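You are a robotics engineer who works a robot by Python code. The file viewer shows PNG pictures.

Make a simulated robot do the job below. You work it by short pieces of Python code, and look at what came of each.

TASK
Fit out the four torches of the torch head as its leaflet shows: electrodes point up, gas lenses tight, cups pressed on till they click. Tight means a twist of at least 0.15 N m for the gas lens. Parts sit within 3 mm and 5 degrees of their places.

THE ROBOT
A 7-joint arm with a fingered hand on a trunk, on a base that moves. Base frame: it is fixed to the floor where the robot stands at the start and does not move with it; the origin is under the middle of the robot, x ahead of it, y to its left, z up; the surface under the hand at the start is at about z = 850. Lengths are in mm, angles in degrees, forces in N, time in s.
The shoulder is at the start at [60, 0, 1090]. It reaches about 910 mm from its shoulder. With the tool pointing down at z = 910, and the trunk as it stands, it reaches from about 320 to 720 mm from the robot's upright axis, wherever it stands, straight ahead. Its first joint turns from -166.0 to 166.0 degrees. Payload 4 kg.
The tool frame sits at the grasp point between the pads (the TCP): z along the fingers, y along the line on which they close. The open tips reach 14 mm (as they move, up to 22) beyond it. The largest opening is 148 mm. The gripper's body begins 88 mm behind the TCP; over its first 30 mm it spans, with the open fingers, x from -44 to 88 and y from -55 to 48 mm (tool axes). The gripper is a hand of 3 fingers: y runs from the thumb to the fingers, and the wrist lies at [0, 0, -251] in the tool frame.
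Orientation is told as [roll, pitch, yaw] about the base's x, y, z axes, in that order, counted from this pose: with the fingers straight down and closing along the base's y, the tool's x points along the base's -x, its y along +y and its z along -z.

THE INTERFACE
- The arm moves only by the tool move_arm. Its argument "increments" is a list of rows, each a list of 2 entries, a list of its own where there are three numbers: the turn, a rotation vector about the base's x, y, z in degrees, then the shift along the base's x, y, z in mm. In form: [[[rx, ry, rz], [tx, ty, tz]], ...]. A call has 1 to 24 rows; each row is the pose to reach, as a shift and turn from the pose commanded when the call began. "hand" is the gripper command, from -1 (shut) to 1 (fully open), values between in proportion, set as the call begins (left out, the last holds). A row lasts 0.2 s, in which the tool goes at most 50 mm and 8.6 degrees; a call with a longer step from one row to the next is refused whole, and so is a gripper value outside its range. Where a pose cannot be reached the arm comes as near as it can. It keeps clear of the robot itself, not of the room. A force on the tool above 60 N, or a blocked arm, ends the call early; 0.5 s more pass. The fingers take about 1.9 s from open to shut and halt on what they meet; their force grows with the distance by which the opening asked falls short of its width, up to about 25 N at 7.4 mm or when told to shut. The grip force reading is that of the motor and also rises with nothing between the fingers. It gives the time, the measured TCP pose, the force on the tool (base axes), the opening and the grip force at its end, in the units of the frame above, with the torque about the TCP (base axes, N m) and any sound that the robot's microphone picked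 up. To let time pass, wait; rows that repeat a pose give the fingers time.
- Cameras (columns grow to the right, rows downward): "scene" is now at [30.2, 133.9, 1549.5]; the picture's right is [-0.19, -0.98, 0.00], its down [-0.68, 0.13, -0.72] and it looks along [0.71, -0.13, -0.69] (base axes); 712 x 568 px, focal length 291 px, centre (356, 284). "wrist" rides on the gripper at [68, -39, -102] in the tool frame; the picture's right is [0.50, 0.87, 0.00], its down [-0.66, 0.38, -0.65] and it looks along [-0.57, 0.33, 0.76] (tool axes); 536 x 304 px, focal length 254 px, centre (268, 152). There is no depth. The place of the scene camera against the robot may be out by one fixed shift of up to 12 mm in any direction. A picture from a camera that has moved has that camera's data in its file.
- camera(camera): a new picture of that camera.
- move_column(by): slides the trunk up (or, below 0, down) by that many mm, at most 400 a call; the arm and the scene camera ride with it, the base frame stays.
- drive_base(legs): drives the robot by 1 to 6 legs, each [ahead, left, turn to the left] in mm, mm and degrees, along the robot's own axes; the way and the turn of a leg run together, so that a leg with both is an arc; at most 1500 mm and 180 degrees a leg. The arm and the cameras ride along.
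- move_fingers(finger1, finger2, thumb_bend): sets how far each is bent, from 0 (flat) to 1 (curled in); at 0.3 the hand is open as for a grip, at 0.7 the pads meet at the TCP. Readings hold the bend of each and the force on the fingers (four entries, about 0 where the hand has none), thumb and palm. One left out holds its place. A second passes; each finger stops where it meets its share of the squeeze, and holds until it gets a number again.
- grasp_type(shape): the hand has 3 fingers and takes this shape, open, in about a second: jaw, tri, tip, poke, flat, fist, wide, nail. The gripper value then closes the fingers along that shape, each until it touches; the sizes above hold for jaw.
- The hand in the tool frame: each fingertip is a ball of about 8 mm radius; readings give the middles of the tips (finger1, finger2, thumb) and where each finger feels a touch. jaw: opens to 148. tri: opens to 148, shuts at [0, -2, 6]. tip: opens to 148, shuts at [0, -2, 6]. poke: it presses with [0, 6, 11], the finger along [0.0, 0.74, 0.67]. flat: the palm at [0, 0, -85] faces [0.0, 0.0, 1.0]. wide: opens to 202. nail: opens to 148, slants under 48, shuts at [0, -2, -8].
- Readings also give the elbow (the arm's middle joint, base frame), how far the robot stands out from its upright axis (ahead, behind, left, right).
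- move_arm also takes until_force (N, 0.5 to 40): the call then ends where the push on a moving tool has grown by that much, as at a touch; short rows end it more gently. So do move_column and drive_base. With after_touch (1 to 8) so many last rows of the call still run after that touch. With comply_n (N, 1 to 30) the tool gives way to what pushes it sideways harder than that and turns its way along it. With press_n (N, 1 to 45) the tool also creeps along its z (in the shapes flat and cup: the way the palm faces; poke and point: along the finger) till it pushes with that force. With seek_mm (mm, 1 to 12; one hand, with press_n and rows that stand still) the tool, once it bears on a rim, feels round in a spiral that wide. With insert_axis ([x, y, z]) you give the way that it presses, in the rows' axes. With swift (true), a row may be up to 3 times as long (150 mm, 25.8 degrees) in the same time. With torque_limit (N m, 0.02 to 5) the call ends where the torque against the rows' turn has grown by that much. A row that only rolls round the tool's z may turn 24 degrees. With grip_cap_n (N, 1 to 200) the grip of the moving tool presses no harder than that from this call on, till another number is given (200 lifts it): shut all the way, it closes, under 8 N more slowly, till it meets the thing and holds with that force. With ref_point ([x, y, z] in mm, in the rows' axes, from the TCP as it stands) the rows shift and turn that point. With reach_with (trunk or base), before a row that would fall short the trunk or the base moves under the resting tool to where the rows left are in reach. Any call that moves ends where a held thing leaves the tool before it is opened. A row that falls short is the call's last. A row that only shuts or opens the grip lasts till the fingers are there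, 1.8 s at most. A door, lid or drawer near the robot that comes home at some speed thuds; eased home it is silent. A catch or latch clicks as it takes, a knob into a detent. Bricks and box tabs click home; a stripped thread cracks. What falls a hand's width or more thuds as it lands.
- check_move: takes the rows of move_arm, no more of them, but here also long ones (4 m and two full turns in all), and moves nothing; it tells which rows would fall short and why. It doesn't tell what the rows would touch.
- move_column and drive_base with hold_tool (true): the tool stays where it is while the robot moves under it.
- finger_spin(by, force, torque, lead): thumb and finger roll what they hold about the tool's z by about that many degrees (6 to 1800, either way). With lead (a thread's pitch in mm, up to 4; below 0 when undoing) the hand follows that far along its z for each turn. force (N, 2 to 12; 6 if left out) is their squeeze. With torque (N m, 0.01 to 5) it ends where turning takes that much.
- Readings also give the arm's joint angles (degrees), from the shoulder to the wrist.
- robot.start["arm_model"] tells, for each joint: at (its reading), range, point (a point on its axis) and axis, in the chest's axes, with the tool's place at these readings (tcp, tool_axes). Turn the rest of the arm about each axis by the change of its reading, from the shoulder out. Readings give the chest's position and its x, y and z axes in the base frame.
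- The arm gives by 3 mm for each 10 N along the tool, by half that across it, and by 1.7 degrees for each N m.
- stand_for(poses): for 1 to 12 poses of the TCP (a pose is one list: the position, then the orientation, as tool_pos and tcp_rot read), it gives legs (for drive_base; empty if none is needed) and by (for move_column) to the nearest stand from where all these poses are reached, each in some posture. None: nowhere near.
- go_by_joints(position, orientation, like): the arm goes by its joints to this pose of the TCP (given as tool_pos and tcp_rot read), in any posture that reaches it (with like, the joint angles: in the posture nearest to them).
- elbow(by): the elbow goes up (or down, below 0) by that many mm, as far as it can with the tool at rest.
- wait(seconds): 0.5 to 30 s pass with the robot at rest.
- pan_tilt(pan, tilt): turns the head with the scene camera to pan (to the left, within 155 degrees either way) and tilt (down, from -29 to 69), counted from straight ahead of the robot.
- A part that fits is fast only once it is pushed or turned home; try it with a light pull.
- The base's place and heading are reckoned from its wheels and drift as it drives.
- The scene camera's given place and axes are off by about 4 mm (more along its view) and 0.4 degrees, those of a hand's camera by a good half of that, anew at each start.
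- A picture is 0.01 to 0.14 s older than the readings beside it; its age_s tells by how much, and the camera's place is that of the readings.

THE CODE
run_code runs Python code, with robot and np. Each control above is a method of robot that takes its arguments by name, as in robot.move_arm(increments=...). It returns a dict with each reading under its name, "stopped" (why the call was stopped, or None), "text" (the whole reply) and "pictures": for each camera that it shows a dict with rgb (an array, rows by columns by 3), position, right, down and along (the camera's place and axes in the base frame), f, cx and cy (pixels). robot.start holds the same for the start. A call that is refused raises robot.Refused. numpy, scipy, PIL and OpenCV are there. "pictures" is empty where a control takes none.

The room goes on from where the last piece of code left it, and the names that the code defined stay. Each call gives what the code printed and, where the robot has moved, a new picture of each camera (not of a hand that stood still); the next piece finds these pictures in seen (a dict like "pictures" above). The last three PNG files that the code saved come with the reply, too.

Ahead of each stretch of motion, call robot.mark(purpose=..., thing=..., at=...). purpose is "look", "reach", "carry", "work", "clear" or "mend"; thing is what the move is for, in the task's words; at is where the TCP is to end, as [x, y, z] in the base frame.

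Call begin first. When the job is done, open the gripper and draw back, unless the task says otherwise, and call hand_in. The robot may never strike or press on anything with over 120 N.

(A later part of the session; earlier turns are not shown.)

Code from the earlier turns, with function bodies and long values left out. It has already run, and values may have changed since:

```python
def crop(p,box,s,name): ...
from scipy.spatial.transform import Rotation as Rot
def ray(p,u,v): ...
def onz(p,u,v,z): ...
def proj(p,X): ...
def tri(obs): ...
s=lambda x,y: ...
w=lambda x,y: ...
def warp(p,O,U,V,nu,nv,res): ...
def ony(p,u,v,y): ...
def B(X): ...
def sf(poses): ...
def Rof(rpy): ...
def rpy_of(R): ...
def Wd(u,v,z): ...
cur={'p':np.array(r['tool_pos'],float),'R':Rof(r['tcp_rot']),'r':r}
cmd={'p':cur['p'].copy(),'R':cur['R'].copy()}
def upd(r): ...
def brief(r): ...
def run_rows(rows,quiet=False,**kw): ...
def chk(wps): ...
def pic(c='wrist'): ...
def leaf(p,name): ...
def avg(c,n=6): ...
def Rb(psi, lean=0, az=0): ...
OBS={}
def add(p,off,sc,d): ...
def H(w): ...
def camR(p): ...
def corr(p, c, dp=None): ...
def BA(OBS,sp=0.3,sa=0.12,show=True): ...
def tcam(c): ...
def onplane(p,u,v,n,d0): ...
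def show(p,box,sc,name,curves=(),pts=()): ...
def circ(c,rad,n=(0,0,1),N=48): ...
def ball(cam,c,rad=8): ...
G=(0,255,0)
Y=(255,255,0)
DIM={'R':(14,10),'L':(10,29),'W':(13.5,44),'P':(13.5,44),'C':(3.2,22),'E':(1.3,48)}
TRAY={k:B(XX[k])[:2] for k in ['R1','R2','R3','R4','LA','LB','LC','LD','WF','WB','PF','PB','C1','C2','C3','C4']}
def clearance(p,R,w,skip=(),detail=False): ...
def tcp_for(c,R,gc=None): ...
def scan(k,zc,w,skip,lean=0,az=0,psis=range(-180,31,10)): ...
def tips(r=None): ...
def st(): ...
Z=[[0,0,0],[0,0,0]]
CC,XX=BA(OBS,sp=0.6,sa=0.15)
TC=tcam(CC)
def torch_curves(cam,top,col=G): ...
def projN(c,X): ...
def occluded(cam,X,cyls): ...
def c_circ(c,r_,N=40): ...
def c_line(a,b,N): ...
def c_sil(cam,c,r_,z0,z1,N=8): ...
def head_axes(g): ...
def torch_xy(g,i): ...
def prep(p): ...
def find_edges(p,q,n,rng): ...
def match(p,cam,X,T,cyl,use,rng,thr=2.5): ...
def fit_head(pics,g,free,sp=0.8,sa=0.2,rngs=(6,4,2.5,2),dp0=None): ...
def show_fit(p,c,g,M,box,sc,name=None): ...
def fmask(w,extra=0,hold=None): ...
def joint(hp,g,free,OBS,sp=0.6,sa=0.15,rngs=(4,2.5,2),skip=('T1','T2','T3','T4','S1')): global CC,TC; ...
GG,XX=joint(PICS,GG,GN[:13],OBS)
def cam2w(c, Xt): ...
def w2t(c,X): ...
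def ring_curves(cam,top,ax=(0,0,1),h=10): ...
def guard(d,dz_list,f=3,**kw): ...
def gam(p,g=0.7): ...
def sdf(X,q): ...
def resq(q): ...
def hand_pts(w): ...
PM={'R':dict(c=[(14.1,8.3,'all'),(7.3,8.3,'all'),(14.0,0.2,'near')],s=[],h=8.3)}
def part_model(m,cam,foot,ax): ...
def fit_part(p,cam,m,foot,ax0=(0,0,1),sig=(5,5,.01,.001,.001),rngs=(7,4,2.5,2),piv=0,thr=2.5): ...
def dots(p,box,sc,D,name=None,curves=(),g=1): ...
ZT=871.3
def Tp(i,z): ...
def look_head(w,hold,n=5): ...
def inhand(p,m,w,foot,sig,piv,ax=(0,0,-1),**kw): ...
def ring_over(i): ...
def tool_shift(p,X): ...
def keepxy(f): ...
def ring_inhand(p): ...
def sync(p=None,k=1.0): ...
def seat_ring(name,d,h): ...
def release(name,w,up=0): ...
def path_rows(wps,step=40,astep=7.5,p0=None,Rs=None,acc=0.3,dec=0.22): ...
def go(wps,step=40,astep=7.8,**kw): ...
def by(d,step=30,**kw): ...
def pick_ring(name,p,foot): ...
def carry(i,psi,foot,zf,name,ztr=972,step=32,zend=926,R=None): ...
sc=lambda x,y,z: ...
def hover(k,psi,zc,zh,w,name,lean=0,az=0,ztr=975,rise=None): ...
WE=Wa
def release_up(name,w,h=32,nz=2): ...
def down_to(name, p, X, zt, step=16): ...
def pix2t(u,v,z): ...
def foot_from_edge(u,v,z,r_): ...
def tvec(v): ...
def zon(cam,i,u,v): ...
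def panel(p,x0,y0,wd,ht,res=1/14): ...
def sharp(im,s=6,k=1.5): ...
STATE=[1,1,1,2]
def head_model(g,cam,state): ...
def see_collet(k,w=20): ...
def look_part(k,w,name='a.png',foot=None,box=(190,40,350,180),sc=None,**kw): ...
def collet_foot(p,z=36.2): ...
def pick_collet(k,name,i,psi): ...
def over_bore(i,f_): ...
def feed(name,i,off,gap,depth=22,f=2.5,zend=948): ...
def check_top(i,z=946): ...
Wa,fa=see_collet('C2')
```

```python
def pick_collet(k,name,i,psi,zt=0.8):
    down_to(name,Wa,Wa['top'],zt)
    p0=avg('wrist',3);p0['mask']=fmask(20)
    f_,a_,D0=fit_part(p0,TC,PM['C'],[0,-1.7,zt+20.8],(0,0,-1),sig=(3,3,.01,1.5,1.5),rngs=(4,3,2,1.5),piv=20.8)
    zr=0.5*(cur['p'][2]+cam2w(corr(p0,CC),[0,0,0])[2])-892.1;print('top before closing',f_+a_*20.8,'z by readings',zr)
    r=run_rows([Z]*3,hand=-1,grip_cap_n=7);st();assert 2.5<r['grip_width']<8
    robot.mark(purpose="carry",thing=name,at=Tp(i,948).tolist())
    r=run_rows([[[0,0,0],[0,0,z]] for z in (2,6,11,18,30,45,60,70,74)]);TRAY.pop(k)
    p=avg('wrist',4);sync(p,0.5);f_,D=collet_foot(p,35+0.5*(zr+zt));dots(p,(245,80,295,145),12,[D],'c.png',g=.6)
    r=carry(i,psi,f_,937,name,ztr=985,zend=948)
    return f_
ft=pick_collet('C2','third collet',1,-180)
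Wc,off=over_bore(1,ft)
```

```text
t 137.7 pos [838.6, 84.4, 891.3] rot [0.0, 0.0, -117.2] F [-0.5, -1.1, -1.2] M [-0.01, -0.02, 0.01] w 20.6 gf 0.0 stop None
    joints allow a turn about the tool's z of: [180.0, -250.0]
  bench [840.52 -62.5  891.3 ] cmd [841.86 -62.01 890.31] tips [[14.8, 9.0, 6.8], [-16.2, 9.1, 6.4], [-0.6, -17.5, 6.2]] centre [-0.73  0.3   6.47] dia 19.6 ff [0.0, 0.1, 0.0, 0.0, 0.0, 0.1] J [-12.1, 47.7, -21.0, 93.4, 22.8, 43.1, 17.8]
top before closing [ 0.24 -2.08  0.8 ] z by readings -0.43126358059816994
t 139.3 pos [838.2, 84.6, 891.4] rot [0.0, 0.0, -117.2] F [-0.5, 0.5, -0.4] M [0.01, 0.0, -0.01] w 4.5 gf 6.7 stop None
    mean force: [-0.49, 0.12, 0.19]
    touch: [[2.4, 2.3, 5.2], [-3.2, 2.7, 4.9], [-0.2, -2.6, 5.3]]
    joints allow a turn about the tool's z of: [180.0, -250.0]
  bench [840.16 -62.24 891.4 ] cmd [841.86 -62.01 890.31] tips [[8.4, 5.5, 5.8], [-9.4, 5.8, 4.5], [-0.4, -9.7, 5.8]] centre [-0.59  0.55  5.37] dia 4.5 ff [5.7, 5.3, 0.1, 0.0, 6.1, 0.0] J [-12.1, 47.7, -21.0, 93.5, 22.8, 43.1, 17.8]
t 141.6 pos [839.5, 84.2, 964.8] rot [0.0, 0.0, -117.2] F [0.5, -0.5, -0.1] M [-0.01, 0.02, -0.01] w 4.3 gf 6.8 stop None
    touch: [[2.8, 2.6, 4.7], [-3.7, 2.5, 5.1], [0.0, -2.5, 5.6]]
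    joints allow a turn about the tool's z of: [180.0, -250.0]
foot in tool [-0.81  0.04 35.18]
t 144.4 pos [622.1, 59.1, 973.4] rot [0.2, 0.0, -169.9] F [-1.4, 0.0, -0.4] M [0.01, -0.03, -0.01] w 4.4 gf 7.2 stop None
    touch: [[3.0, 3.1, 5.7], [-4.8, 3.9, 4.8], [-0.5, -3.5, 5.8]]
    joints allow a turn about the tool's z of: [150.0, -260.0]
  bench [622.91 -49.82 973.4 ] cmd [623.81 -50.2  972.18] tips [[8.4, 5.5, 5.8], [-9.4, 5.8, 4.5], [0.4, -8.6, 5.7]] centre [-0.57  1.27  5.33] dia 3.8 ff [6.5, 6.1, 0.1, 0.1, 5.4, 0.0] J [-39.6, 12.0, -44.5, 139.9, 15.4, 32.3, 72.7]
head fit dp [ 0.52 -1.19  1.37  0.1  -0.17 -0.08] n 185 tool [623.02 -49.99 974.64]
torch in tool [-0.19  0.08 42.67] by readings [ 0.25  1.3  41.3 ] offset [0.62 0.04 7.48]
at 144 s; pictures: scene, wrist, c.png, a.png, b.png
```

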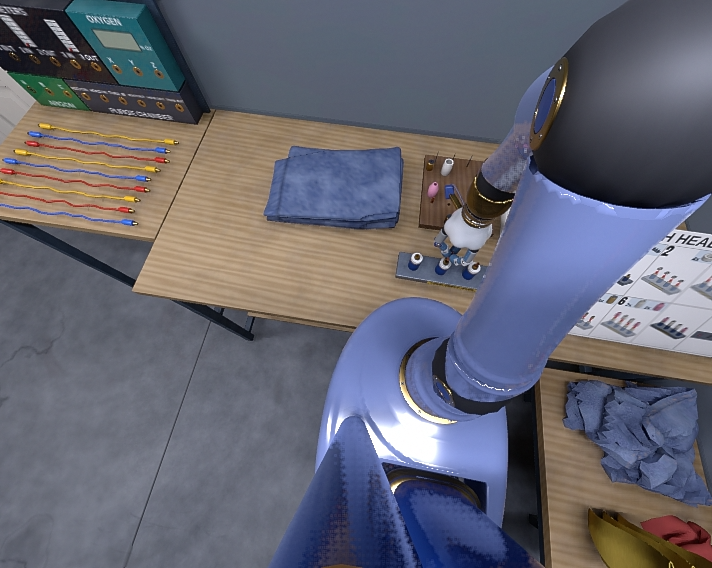

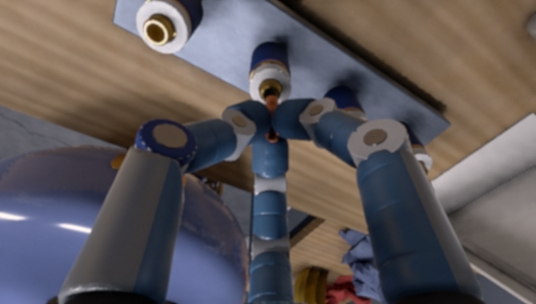

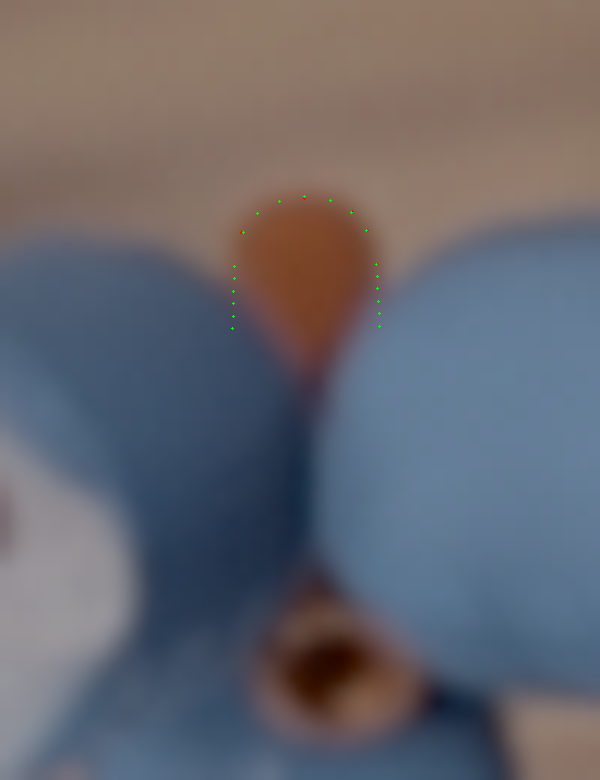

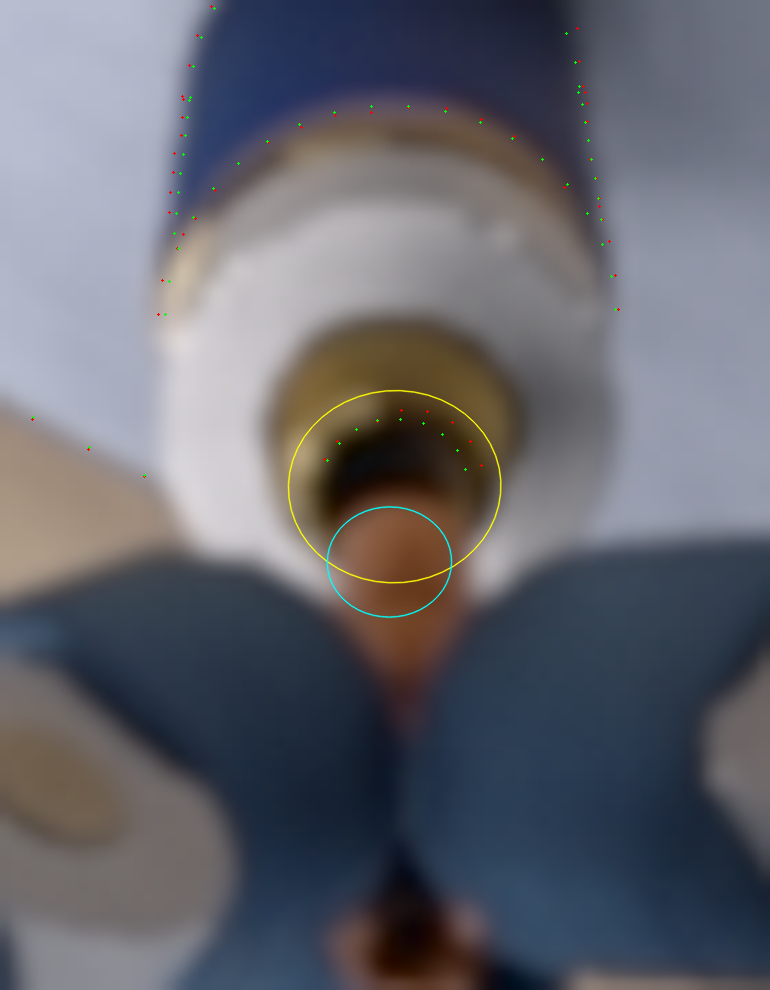

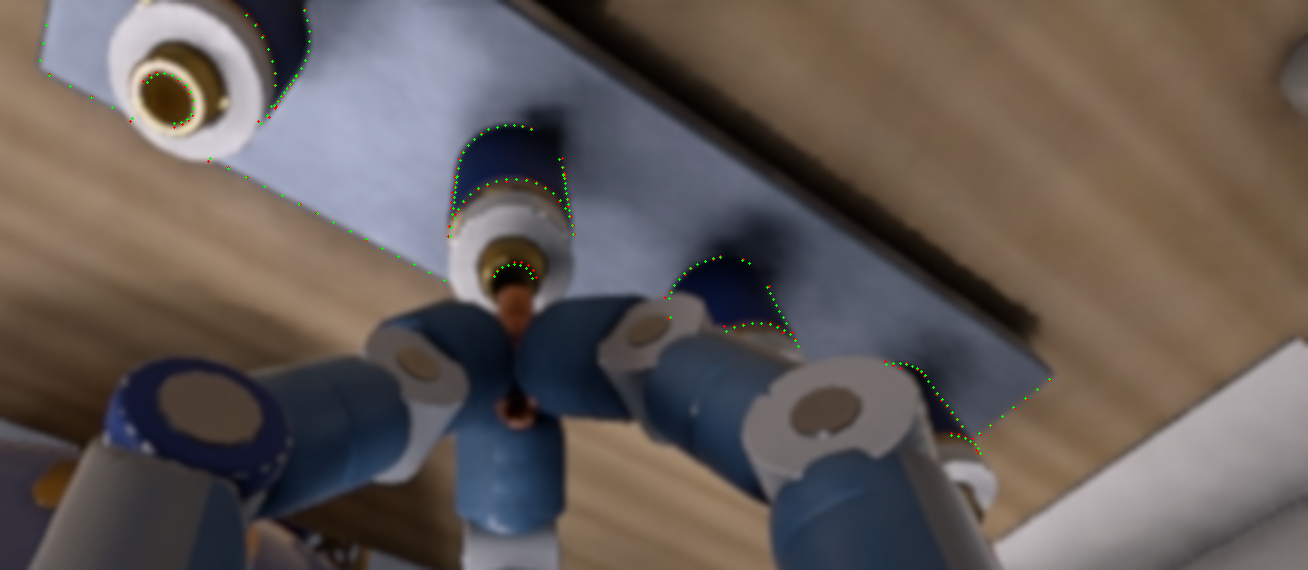

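```python
def at_z(t,z):
    o=TC['position'];return o+(t-o)*(z-o[2])/(t[2]-o[2])
def bore_offset(p,i,zf,f0,top=None):
    q=dict(p);q['mask']=np.zeros((304,536),np.uint8);q['mask'][103:]=1
    f_,a_,D=fit_part(q,TC,PM['Cf'],[f0[0],f0[1],zf],(0,0,-1),sig=(3,3,.01,.01,.01),rngs=(3,2,1.5),thr=1.5)
    T=Tp(i,GG['zt']);t=w2t(p['cam'],T);zr=0.5*(w2t(corr(p,CC),T)[2]+cur['p'][2]-GG['zt']);t=at_z(t,0.5*(t[2]+zr))
    dots(p,(245,70,295,145),12,[D],'c.png',[(TC,circ(t,4.3),Y)],g=.7);print('foot',f_,'bore',t,'offset',t-f_);return t-f_
off=bore_offset(Wc,1,ft[2],[0.6,0])
assert np.linalg.norm(off[:2])<1.5
r,Wd_=feed('third collet',1,off,off[2],21,f=3)
```

```text
foot [ 0.32  0.18 35.18] bore [ 0.11 -0.1  42.02] offset [-0.21 -0.27  6.83]
t 147.9 pos [622.6, 59.8, 944.4] rot [0.2, 0.0, -169.8] F [-0.3, 0.3, 2.8] M [0.03, 0.02, -0.02] w 3.9 gf 7.5 stop None
    touch: [[3.2, 2.5, 4.7], [-3.0, 4.5, 5.3], [0.3, -2.6, 5.4]]
    joints allow a turn about the tool's z of: [150.0, -320.0]
  bench [623.53 -49.22 944.4 ] cmd [623.6  -49.93 942.85] tips [[8.9, 4.3, 5.9], [-8.6, 6.0, 4.9], [0.5, -7.9, 4.5]] centre [-0.2   1.57  5.1 ] dia 3.0 ff [6.4, 6.6, 0.0, 0.0, 6.0, 0.0] J [-33.9, 17.5, -38.8, 140.8, 23.7, 27.4, 64.9]
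at 148 s; pictures: scene, wrist, c.png, a.png
```

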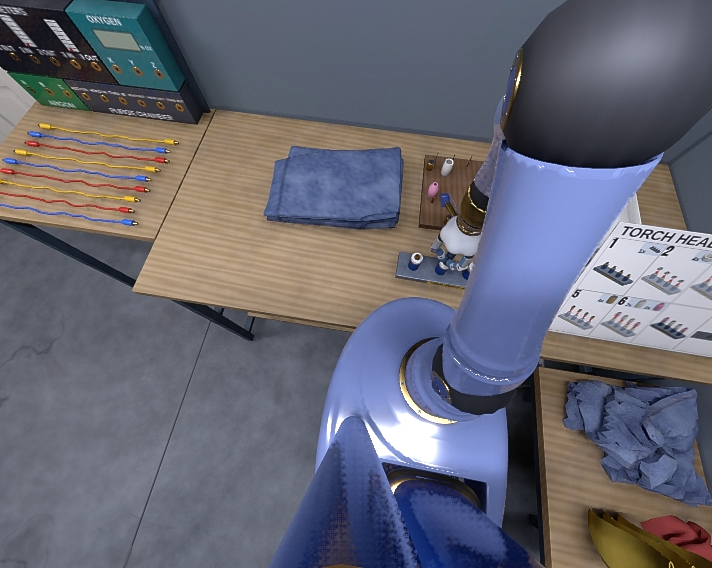

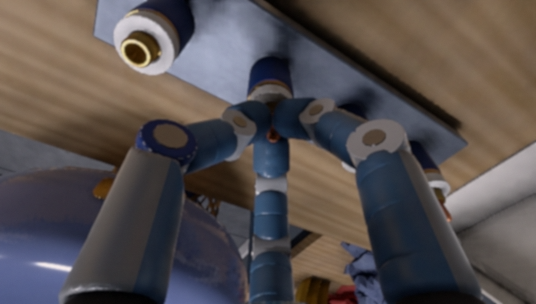

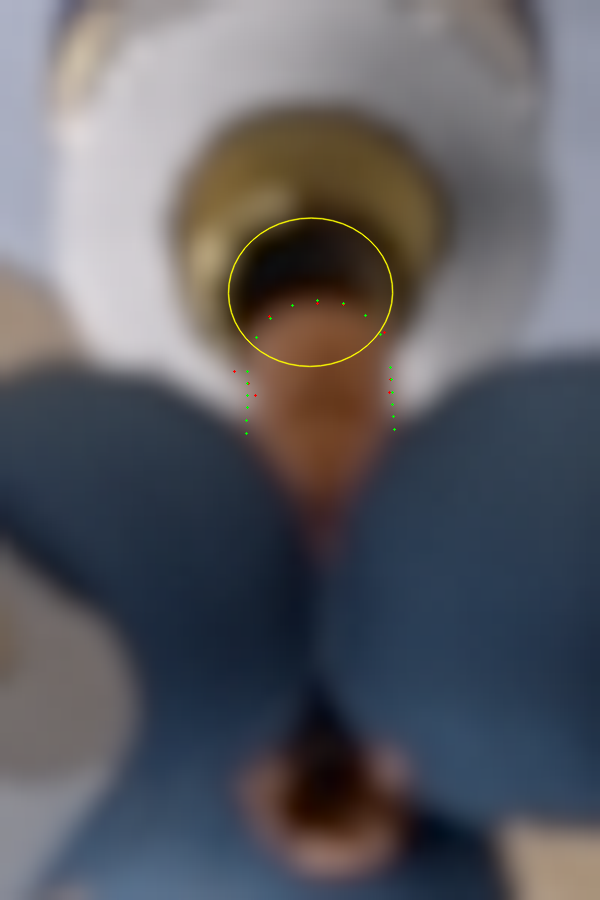

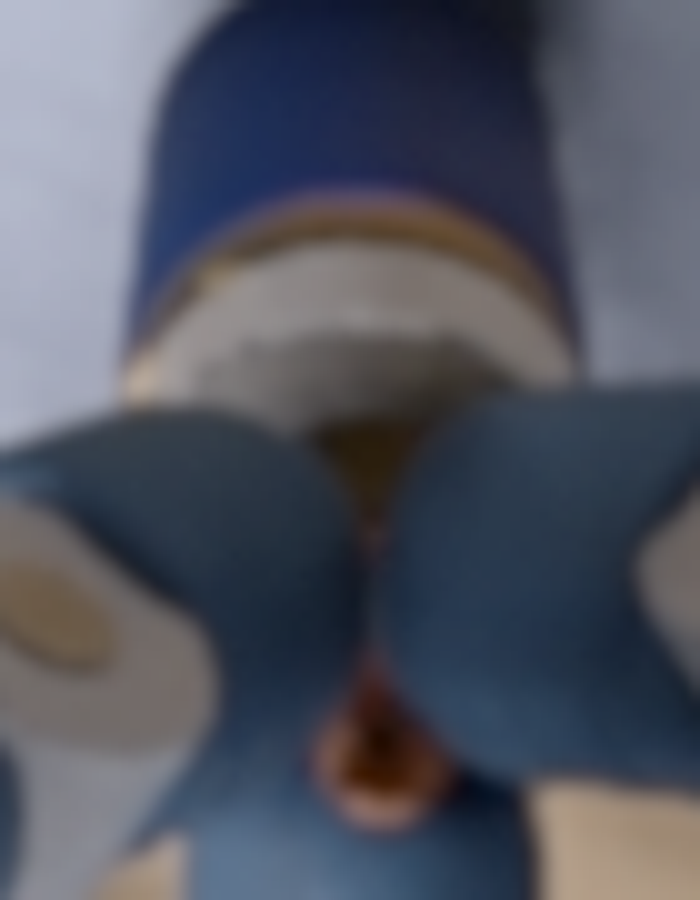

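```python
release_up('third collet',20,h=28,nz=3);STATE[1]=2
We=check_top(1);import shutil;shutil.copy('a.png','b.png')
r=hover('C1',-204,887.5,945,18,'fourth collet',rise=0)
Wa,fa=see_collet('C1',18)
show(gam(Wa,.7),(200,0,340,130),7,'c.png',[(Wa['cam'],circ(Wd(*TRAY['PF'],914.5),7),G),(Wa['cam'],circ(Wd(*TRAY['PF'],900),13.5),Y),(Wa['cam'],circ(Wd(*TRAY['PF'],ZT),13.5),Y)]);
```

```text
head fit dp [ 0.99 -0.83  0.46  0.16 -0.08  0.09] n 134 tool [624.92 -50.33 972.78]
t 153.2 pos [827.1, 131.5, 945.8] rot [0.0, 0.1, 166.2] F [-0.3, -0.5, -0.2] M [0.01, 0.01, 0.03] w 19.1 gf 0.0 stop None
    joints allow a turn about the tool's z of: [100.0, -330.0]
  bench [837.37 -14.12 945.8 ] cmd [838.27 -13.37 945.  ] tips [[15.7, 8.8, 6.4], [-15.6, 9.2, 6.7], [-0.1, -17.6, 6.1]] centre [-0.06  0.3   6.4 ] dia 19.8 ff [0.0, 0.0, 0.0, 0.1, 0.0, 0.0] J [-29.7, 45.7, -38.6, 93.9, 34.1, 52.5, 92.0]
C1 foot [839.56 -10.11 871.3 ] top [839.66 -10.21 892.1 ] map [838.87 -11.77] top in tool [ 0.24 -1.64 54.76] tool by camera [838.75 -11.51 946.86]
at 153 s; pictures: scene, wrist, b.png, a.png, c.png
```

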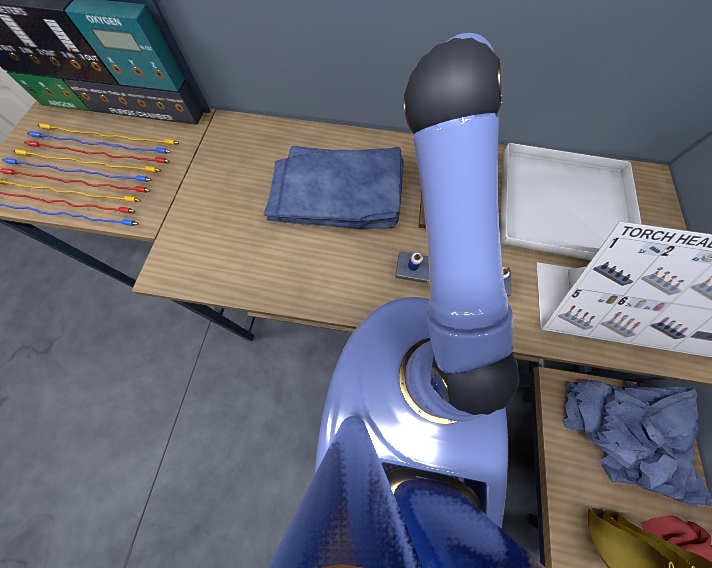

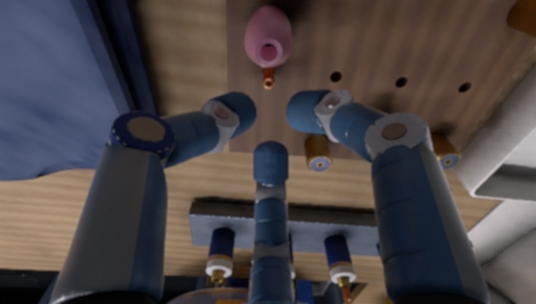

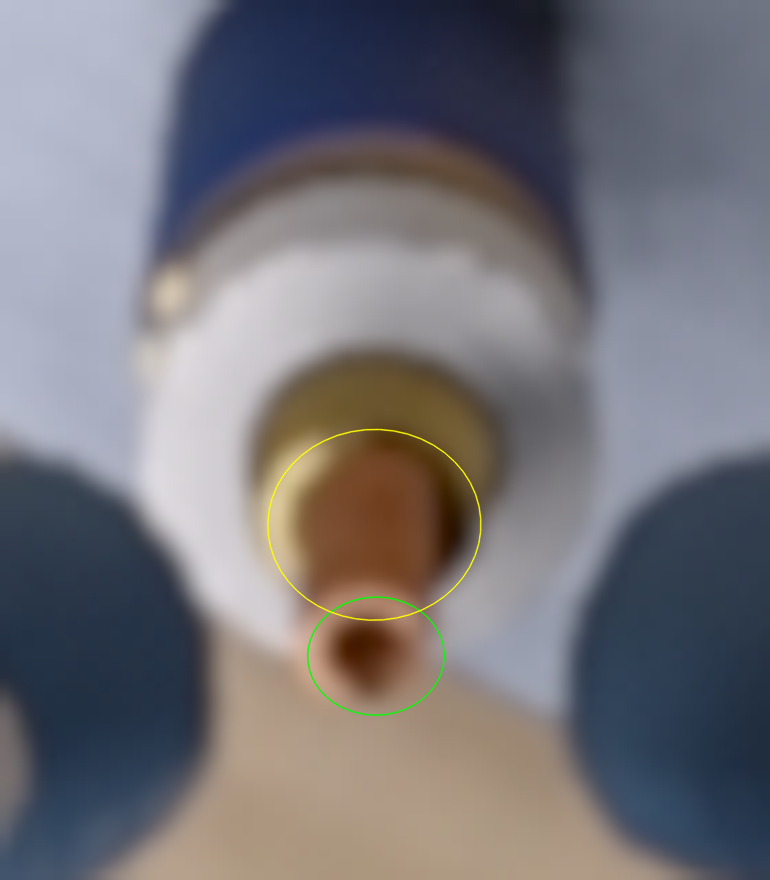

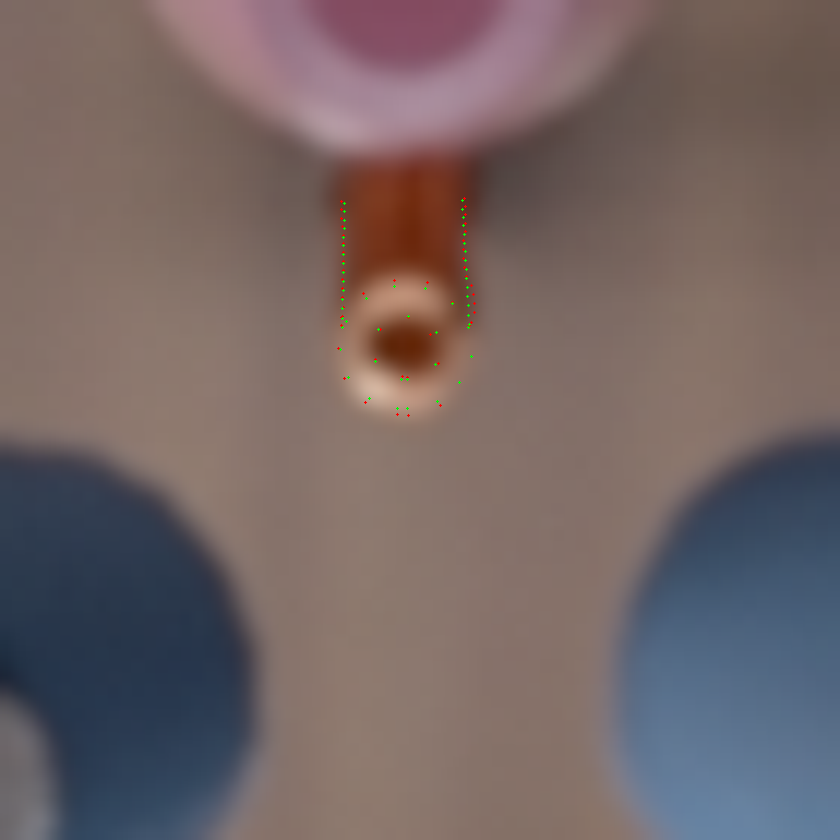

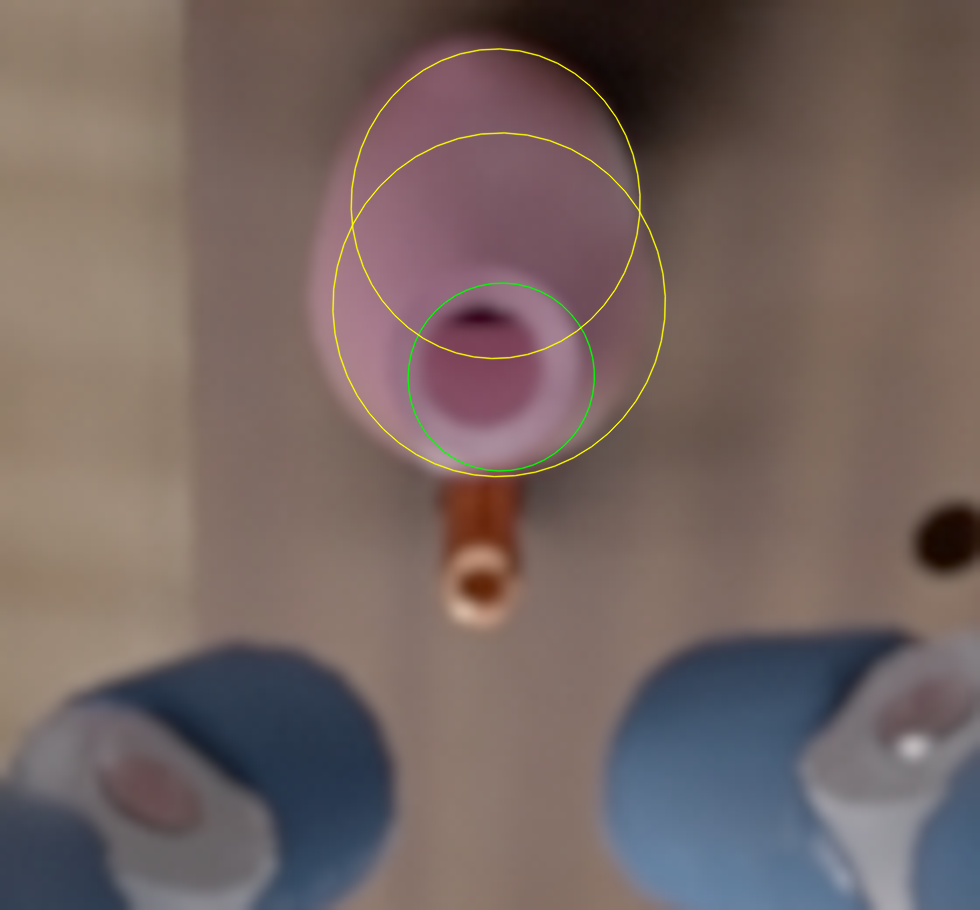

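```python
GC=np.array([0.1,-0.6,5.9])
_dt=down_to
def down_to(name,p,X,zt,step=11): return _dt(name,p,X,zt,step)
ft=pick_collet('C1','fourth collet',0,-204,zt=1.0)
Wc,off=over_bore(0,ft);off=bore_offset(Wc,0,ft[2],ft)
```

```text
t 155.5 pos [828.1, 134.3, 892.0] rot [0.1, 0.0, 166.0] F [0.3, -0.4, -0.5] M [0.0, 0.01, 0.01] w 19.1 gf 0.0 stop None
    joints allow a turn about the tool's z of: [100.0, -330.0]
  bench [838.84 -11.54 892.  ] cmd [838.82 -12.48 891.24] tips [[15.7, 8.8, 6.4], [-15.6, 9.2, 6.7], [-0.1, -17.6, 6.1]] centre [-0.06  0.3   6.4 ] dia 19.8 ff [0.0, 0.0, 0.1, 0.0, 0.1, 0.1] J [-27.4, 51.1, -34.9, 94.4, 37.5, 46.8, 90.1]
top before closing [ 0.69 -1.15  1.  ] z by readings -0.07878975945345701
t 156.7 pos [828.0, 134.3, 892.0] rot [0.1, 0.0, 166.0] F [-0.5, 0.3, -0.8] M [-0.02, 0.01, -0.01] w 4.3 gf 4.8 stop None
    mean force: [-0.02, -0.01, 0.17]
    touch: [[3.9, 2.0, 6.0], [-2.9, 3.5, 5.0], [0.5, -3.3, 5.7]]
    joints allow a turn about the tool's z of: [100.0, -330.0]
  bench [838.74 -11.52 892.  ] cmd [838.82 -12.48 891.24] tips [[9.8, 4.8, 5.9], [-8.8, 5.0, 6.9], [0.8, -8.6, 5.3]] centre [0.46 1.35 6.03] dia 3.9 ff [5.3, 4.2, 0.1, 0.0, 5.0, 0.0] J [-27.4, 51.0, -35.0, 94.4, 37.5, 46.8, 90.1]
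t 158.8 pos [826.6, 133.1, 965.1] rot [0.1, 0.0, 166.0] F [-0.3, 0.0, -0.5] M [0.02, -0.01, -0.02] w 3.8 gf 4.7 stop None
    touch: [[3.7, 2.5, 5.8], [-3.1, 2.2, 5.4], [0.7, -2.8, 5.6]]
    joints allow a turn about the tool's z of: [100.0, -330.0]
foot in tool [-0.42  0.1  35.46]
t 161.4 pos [612.4, 129.1, 971.8] rot [0.1, 0.0, 166.0] F [0.2, -0.6, -0.5] M [0.02, -0.02, -0.02] w 3.9 gf 4.1 stop None
    touch: [[3.6, 2.5, 6.4], [-2.8, 2.6, 6.0], [0.6, -3.2, 6.4]]
    joints allow a turn about the tool's z of: [110.0, -300.0]
  bench [625.51  20.8  971.8 ] cmd [624.21  21.49 972.46] tips [[9.8, 4.8, 5.9], [-9.4, 4.6, 6.1], [0.8, -8.6, 5.3]] centre [0.23 1.5  5.77] dia 4.2 ff [5.2, 3.2, 0.0, 0.1, 4.6, 0.0] J [-58.3, 14.8, -50.3, 138.6, 20.6, 33.5, 105.7]
head fit dp [-0.21 -0.99  0.46  0.04 -0.18  0.1 ] n 251 tool [624.28  20.23 974.  ]
torch in tool [-1.26 -1.03 42.02] by readings [-1.1  -0.08 41.56] offset [-0.84 -1.13  6.56]
foot [ 0.63 -0.88 35.46] bore [-0.95 -1.21 41.36] offset [-1.58 -0.33  5.9 ]
at 161 s; pictures: scene, wrist, a.png, b.png, c.png
```

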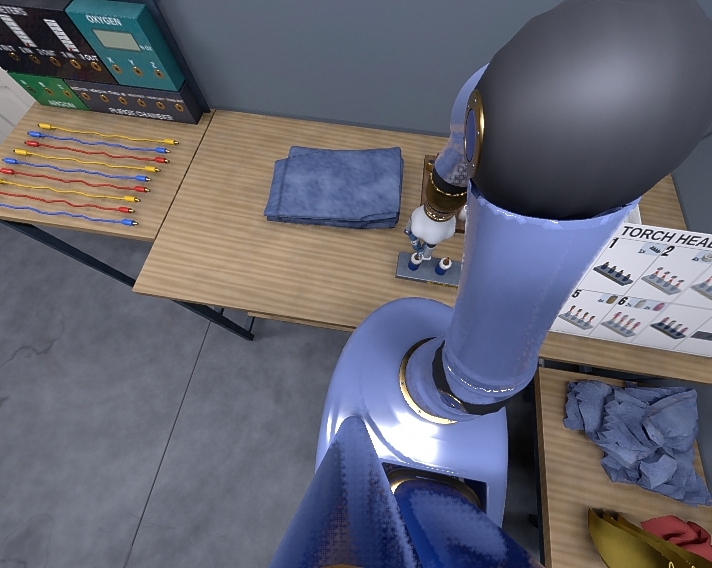

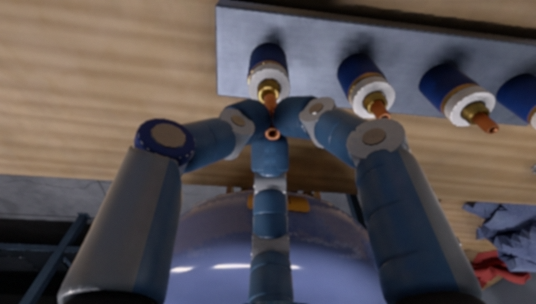

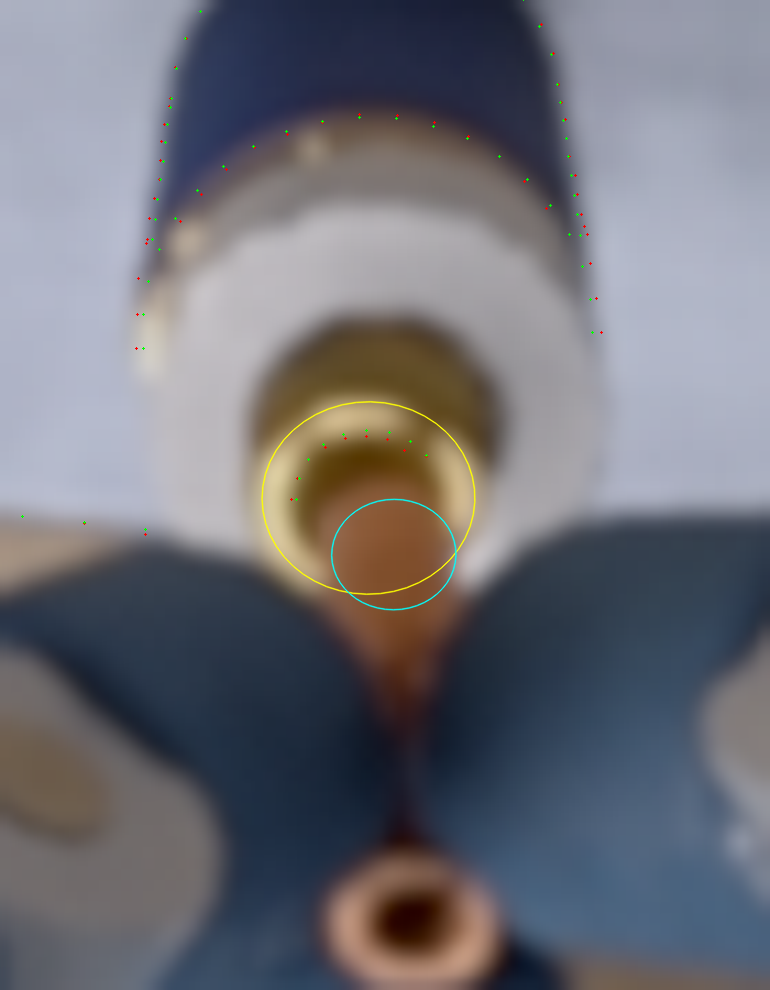

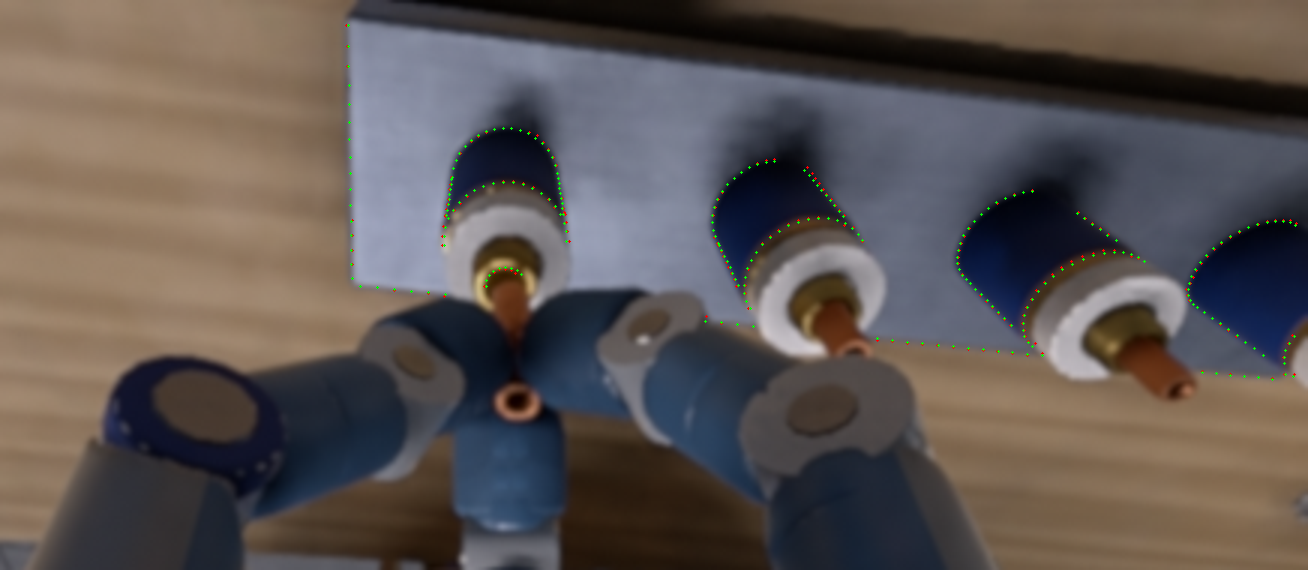

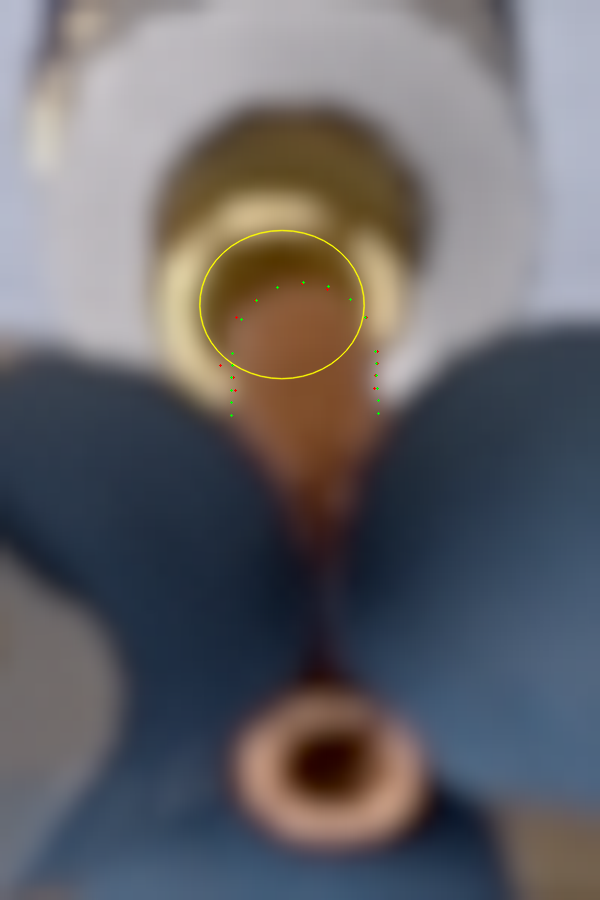

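```python
r,Wd_=feed('fourth collet',0,[-1.45,-0.45],5.9,21,f=3)
if cur['p'][2]<950:
    release_up('fourth collet',20,h=28,nz=3);STATE[0]=2
    We=check_top(0)
```

```text
t 165.4 pos [610.7, 130.7, 945.8] rot [0.1, 0.0, 166.0] F [-0.5, -0.8, 2.0] M [-0.03, -0.02, 0.01] w 4.3 gf 5.8 stop stopped in row 16: the force on the tool changed by as much as was asked; the commanded pose now lies on the row's line, as far along as the tool got
    touch: [[3.6, 1.5, 6.7], [-2.9, 2.5, 5.2], [1.4, -3.3, 5.2]]
    joints allow a turn about the tool's z of: [110.0, -360.0]
    stopped in row 16: the force on the tool changed by as much as was asked; the commanded pose now lies on the row's line, as far along as the tool got
  bench [624.12  22.67 945.8 ] cmd [623.07  22.49 945.8 ] tips [[9.8, 4.8, 5.9], [-8.1, 3.3, 5.4], [0.2, -8.9, 5.4]] centre [1.13 0.66 5.57] dia 3.2 ff [6.2, 4.7, 0.0, 0.0, 5.2, 0.0] J [-52.4, 19.6, -44.0, 139.6, 28.5, 29.0, 98.8]
head fit dp [-0.25 -1.25  2.23  0.07 -0.27  0.03] n 220 tool [623.39  21.57 973.66]
at 168 s; pictures: scene, wrist, a.png
```

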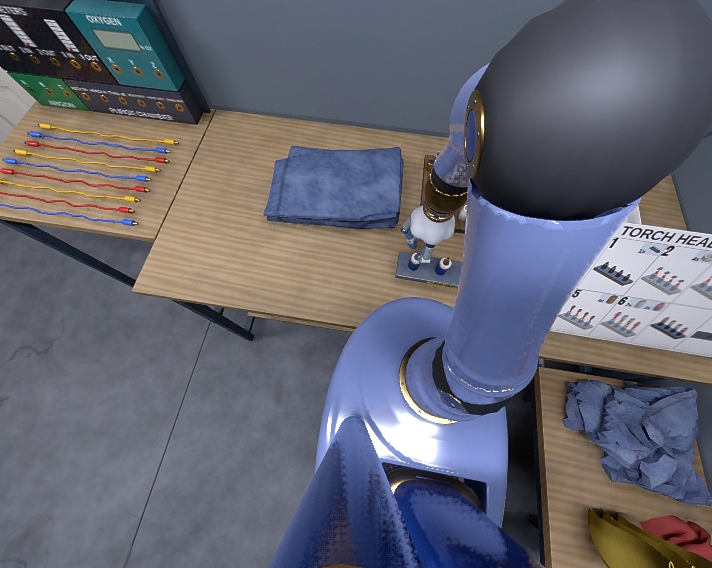

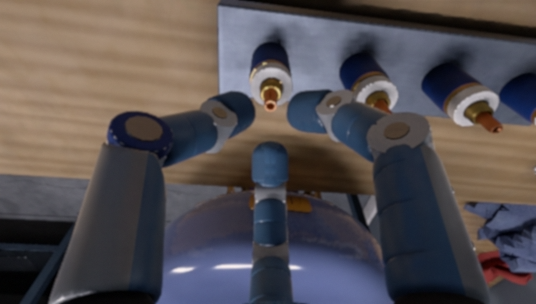

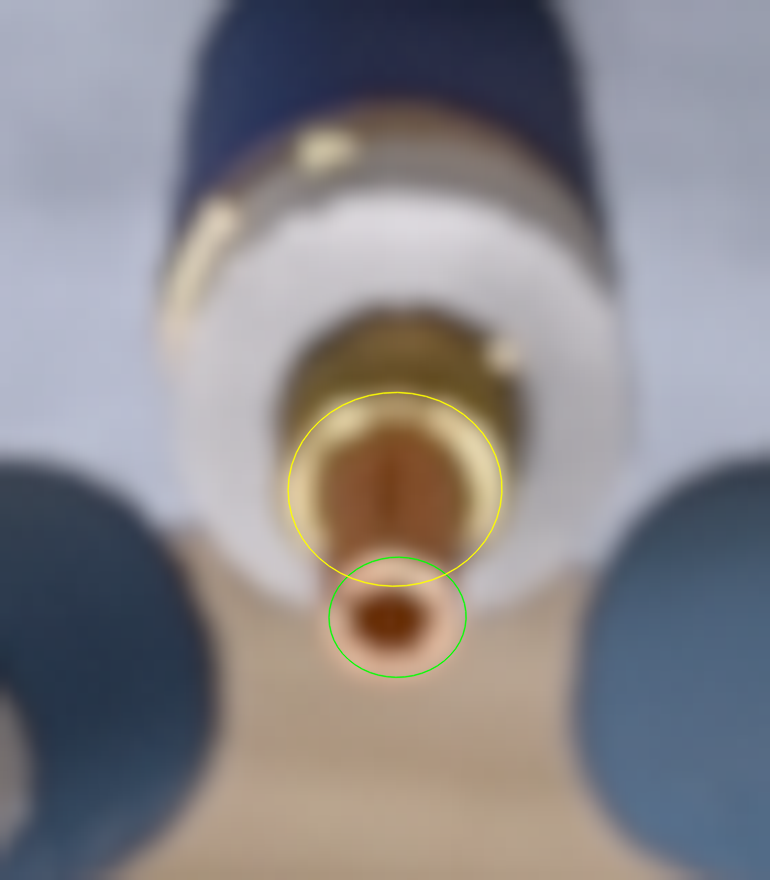

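```python
for k in('E1t','E2t','E3t','E4t','E4b'):
    o=[(p.get('cam') or corr(p,CC),u,v) for p,u,v in OBS[k]];X,e=tri(o);print(k,B(X),e)
for k in('E2b','E3b'): print(k,B(onz(WE['cam'],*OBS[k][0][1:],ZT)))
for k in('E1t','E2t','E3t','E4t'): print(k,B(onz(WE['cam'],*OBS[k][-1][1:],918.5)))
TRAY.update(E1=np.array([990.3,-8.8]),E2=np.array([991.3,-58.2]),E3=np.array([992.3,-107.9]),E4=np.array([993.3,-157.6]))
DIM['E']=(1.6,47.2)
for k in('E1','E2','E3','E4'):
    scan(k,904,14,[],lean=4.5,psis=range(-220,-79,10))
    R=Rb(-150,4.5);p=tcp_for(Wd(*TRAY[k],904),R);chk([(p+[0,0,60],R),(p,R)])
```

```text
E1t [988.42  -8.24 918.  ] [2.1, 2.06, 0.7, 1.1]
E2t [990.42 -58.3  915.84] [0.99, 0.22, 0.81, 0.5]
E3t [ 990.71 -108.27  916.21] [2.21, 0.33, 0.58, 1.43]
E4t [ 992.04 -157.2   917.95] [0.47, 2.81, 1.86, 0.58, 1.19]
E4b [ 991.47 -157.32  872.36] [0.43, 0.49, 0.36, 0.32, 0.25]
E2b [990.99 -57.75 871.3 ]
E3b [ 992.03 -108.41  871.3 ]
E1t [989.45  -8.11 918.5 ]
E2t [990.49 -56.13 918.5 ]
E3t [ 991.48 -106.98  918.5 ]
E4t [ 992.49 -154.42  918.5 ]
E1 -220:-0.5LD -210:1.2LD -200:3.3LD -190:4.2WB -180:1.3WB -170:-0.3WB -160:-0.5WB -150:0.8WB -140:-0.6LD -130:-1.7LD -120:-2.0LD -110:-1.6LD -100:-0.4LD -90:1.3LD -80:3.5LD
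every row is in reach
fingertips at the last pose, as now bent (base frame): [[995.0, 165.0, 905.0], [972.0, 146.0, 902.0], [966.0, 177.0, 902.0]]
E2 -220:-7.6WB -210:-4.8WB -200:-1.1WB -190:3.0WB -180:7.1WB -170:7.6WB -160:3.5WB -150:-0.5WB -140:-4.3WB -130:-7.2WB -120:-8.1WB -110:-8.3WB -100:-7.5WB -90:-4.6WB -80:-0.9WB
every row is in reach
fingertips at the last pose, as now bent (base frame): [[1004.0, 117.0, 905.0], [981.0, 98.0, 902.0], [976.0, 128.0, 902.0]]
E3 -220:13.9E4 -210:17.5E4 -200:14.4E2 -190:11.6E2 -180:10.6E2 -170:8.2PB -160:5.4PB -150:4.0PB -140:4.0PB -130:5.4PB -120:8.1PB -110:11.4E4 -100:13.7E4 -90:17.2E4 -80:14.5E2
every row is in reach
fingertips at the last pose, as now bent (base frame): [[1014.0, 68.0, 905.0], [991.0, 49.0, 902.0], [985.0, 79.0, 902.0]]
E4 -220:-20.1PB -210:-20.2PB -200:-16.6PB -190:-12.9PB -180:-9.2PB -170:-5.7PB -160:-2.7PB -150:-2.7PB -140:-5.8PB -130:-9.3PB -120:-13.0PB -110:-16.8PB -100:-20.3PB -90:-20.0PB -80:-16.4PB
every row is in reach
fingertips at the last pose, as now bent (base frame): [[1023.0, 19.0, 905.0], [1001.0, 0.0, 902.0], [995.0, 30.0, 902.0]]
at 168 s; pictures: scene, wrist
```

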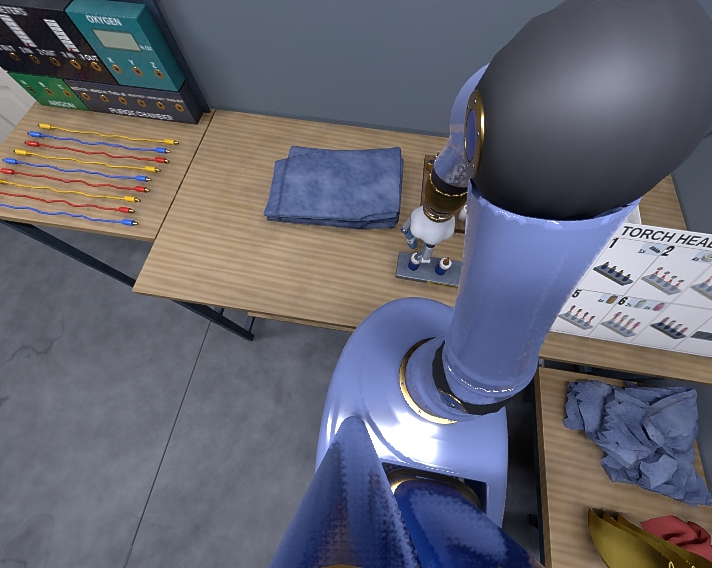

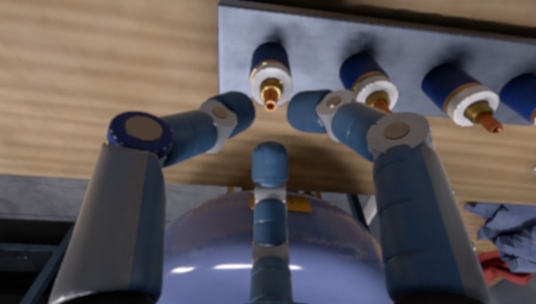

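```python
TRAY.update(E1=np.array([989.8,-8.2]),E2=np.array([990.8,-58]),E3=np.array([991.5,-108]),E4=np.array([992.2,-157.3]))
def hover(k,psi,zc,zh,w,name,lean=0,az=0,ztr=975,rise=None,step=34):
    R=Rb(psi,lean,az);p=tcp_for(Wd(*TRAY[k],zc),R);ph=p.copy();ph[2]=zh
    robot.mark(purpose="reach",thing=name,at=p.tolist())
    a=cmd['p'].copy();a[2]=max(a[2],ztr-10 if rise is None else rise);v=ph-a;v[2]=0;v/=np.linalg.norm(v)
    sl=lambda t:Rot.from_rotvec(t*Rot.from_matrix(R@cmd['R'].T).as_rotvec()).as_matrix()@cmd['R']
    b=a+v*25;b[2]=max(ztr,a[2]);c=ph-v*22;c[2]=max(978,zh+25)
    wps=([(a,cmd['R'])] if a[2]>cmd['p'][2]+1 else [])+[(b,sl(.1)),(c,sl(.95)),(ph+[0,0,12],R),(ph,R)]
    rows=path_rows(wps,step,7.8,dec=0.13 if lean else 0.2)
    r=run_rows(rows,hand=H(w));st();return r
r=hover('E3',-200,905,950,15,'first electrode',lean=4,rise=0)
def see_el(k,name='a.png',box=(235,45,305,135)):
    p=avg('wrist',6);c=corr(p,CC);p['cam']=c
    show(gam(p,.7),box,11,name,pts=[(c,Wd(*TRAY[k],ZT),Y),(c,Wd(*TRAY[k],917),G)]);return p
Wa=see_el('E3')
```

```text
t 172.0 pos [994.0, 65.2, 946.8] rot [-1.3, 3.7, 169.6] F [-0.8, 0.3, 0.6] M [0.0, -0.01, -0.01] w 15.0 gf 0.1 stop None
    joints allow a turn about the tool's z of: [80.0, -280.0]
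  bench [ 990.22 -108.4   946.8 ] cmd [ 990.79 -108.53  950.  ] tips [[13.6, 8.4, 6.5], [-12.4, 7.1, 4.8], [-0.6, -16.3, 6.4]] centre [ 1.03 -0.8   5.9 ] dia 15.2 ff [0.0, 0.0, 0.0, 0.0, 0.0, 0.0] J [-5.2, 68.7, -34.3, 42.3, 34.0, 71.9, 92.1]
at 172 s; pictures: scene, wrist, a.png
```

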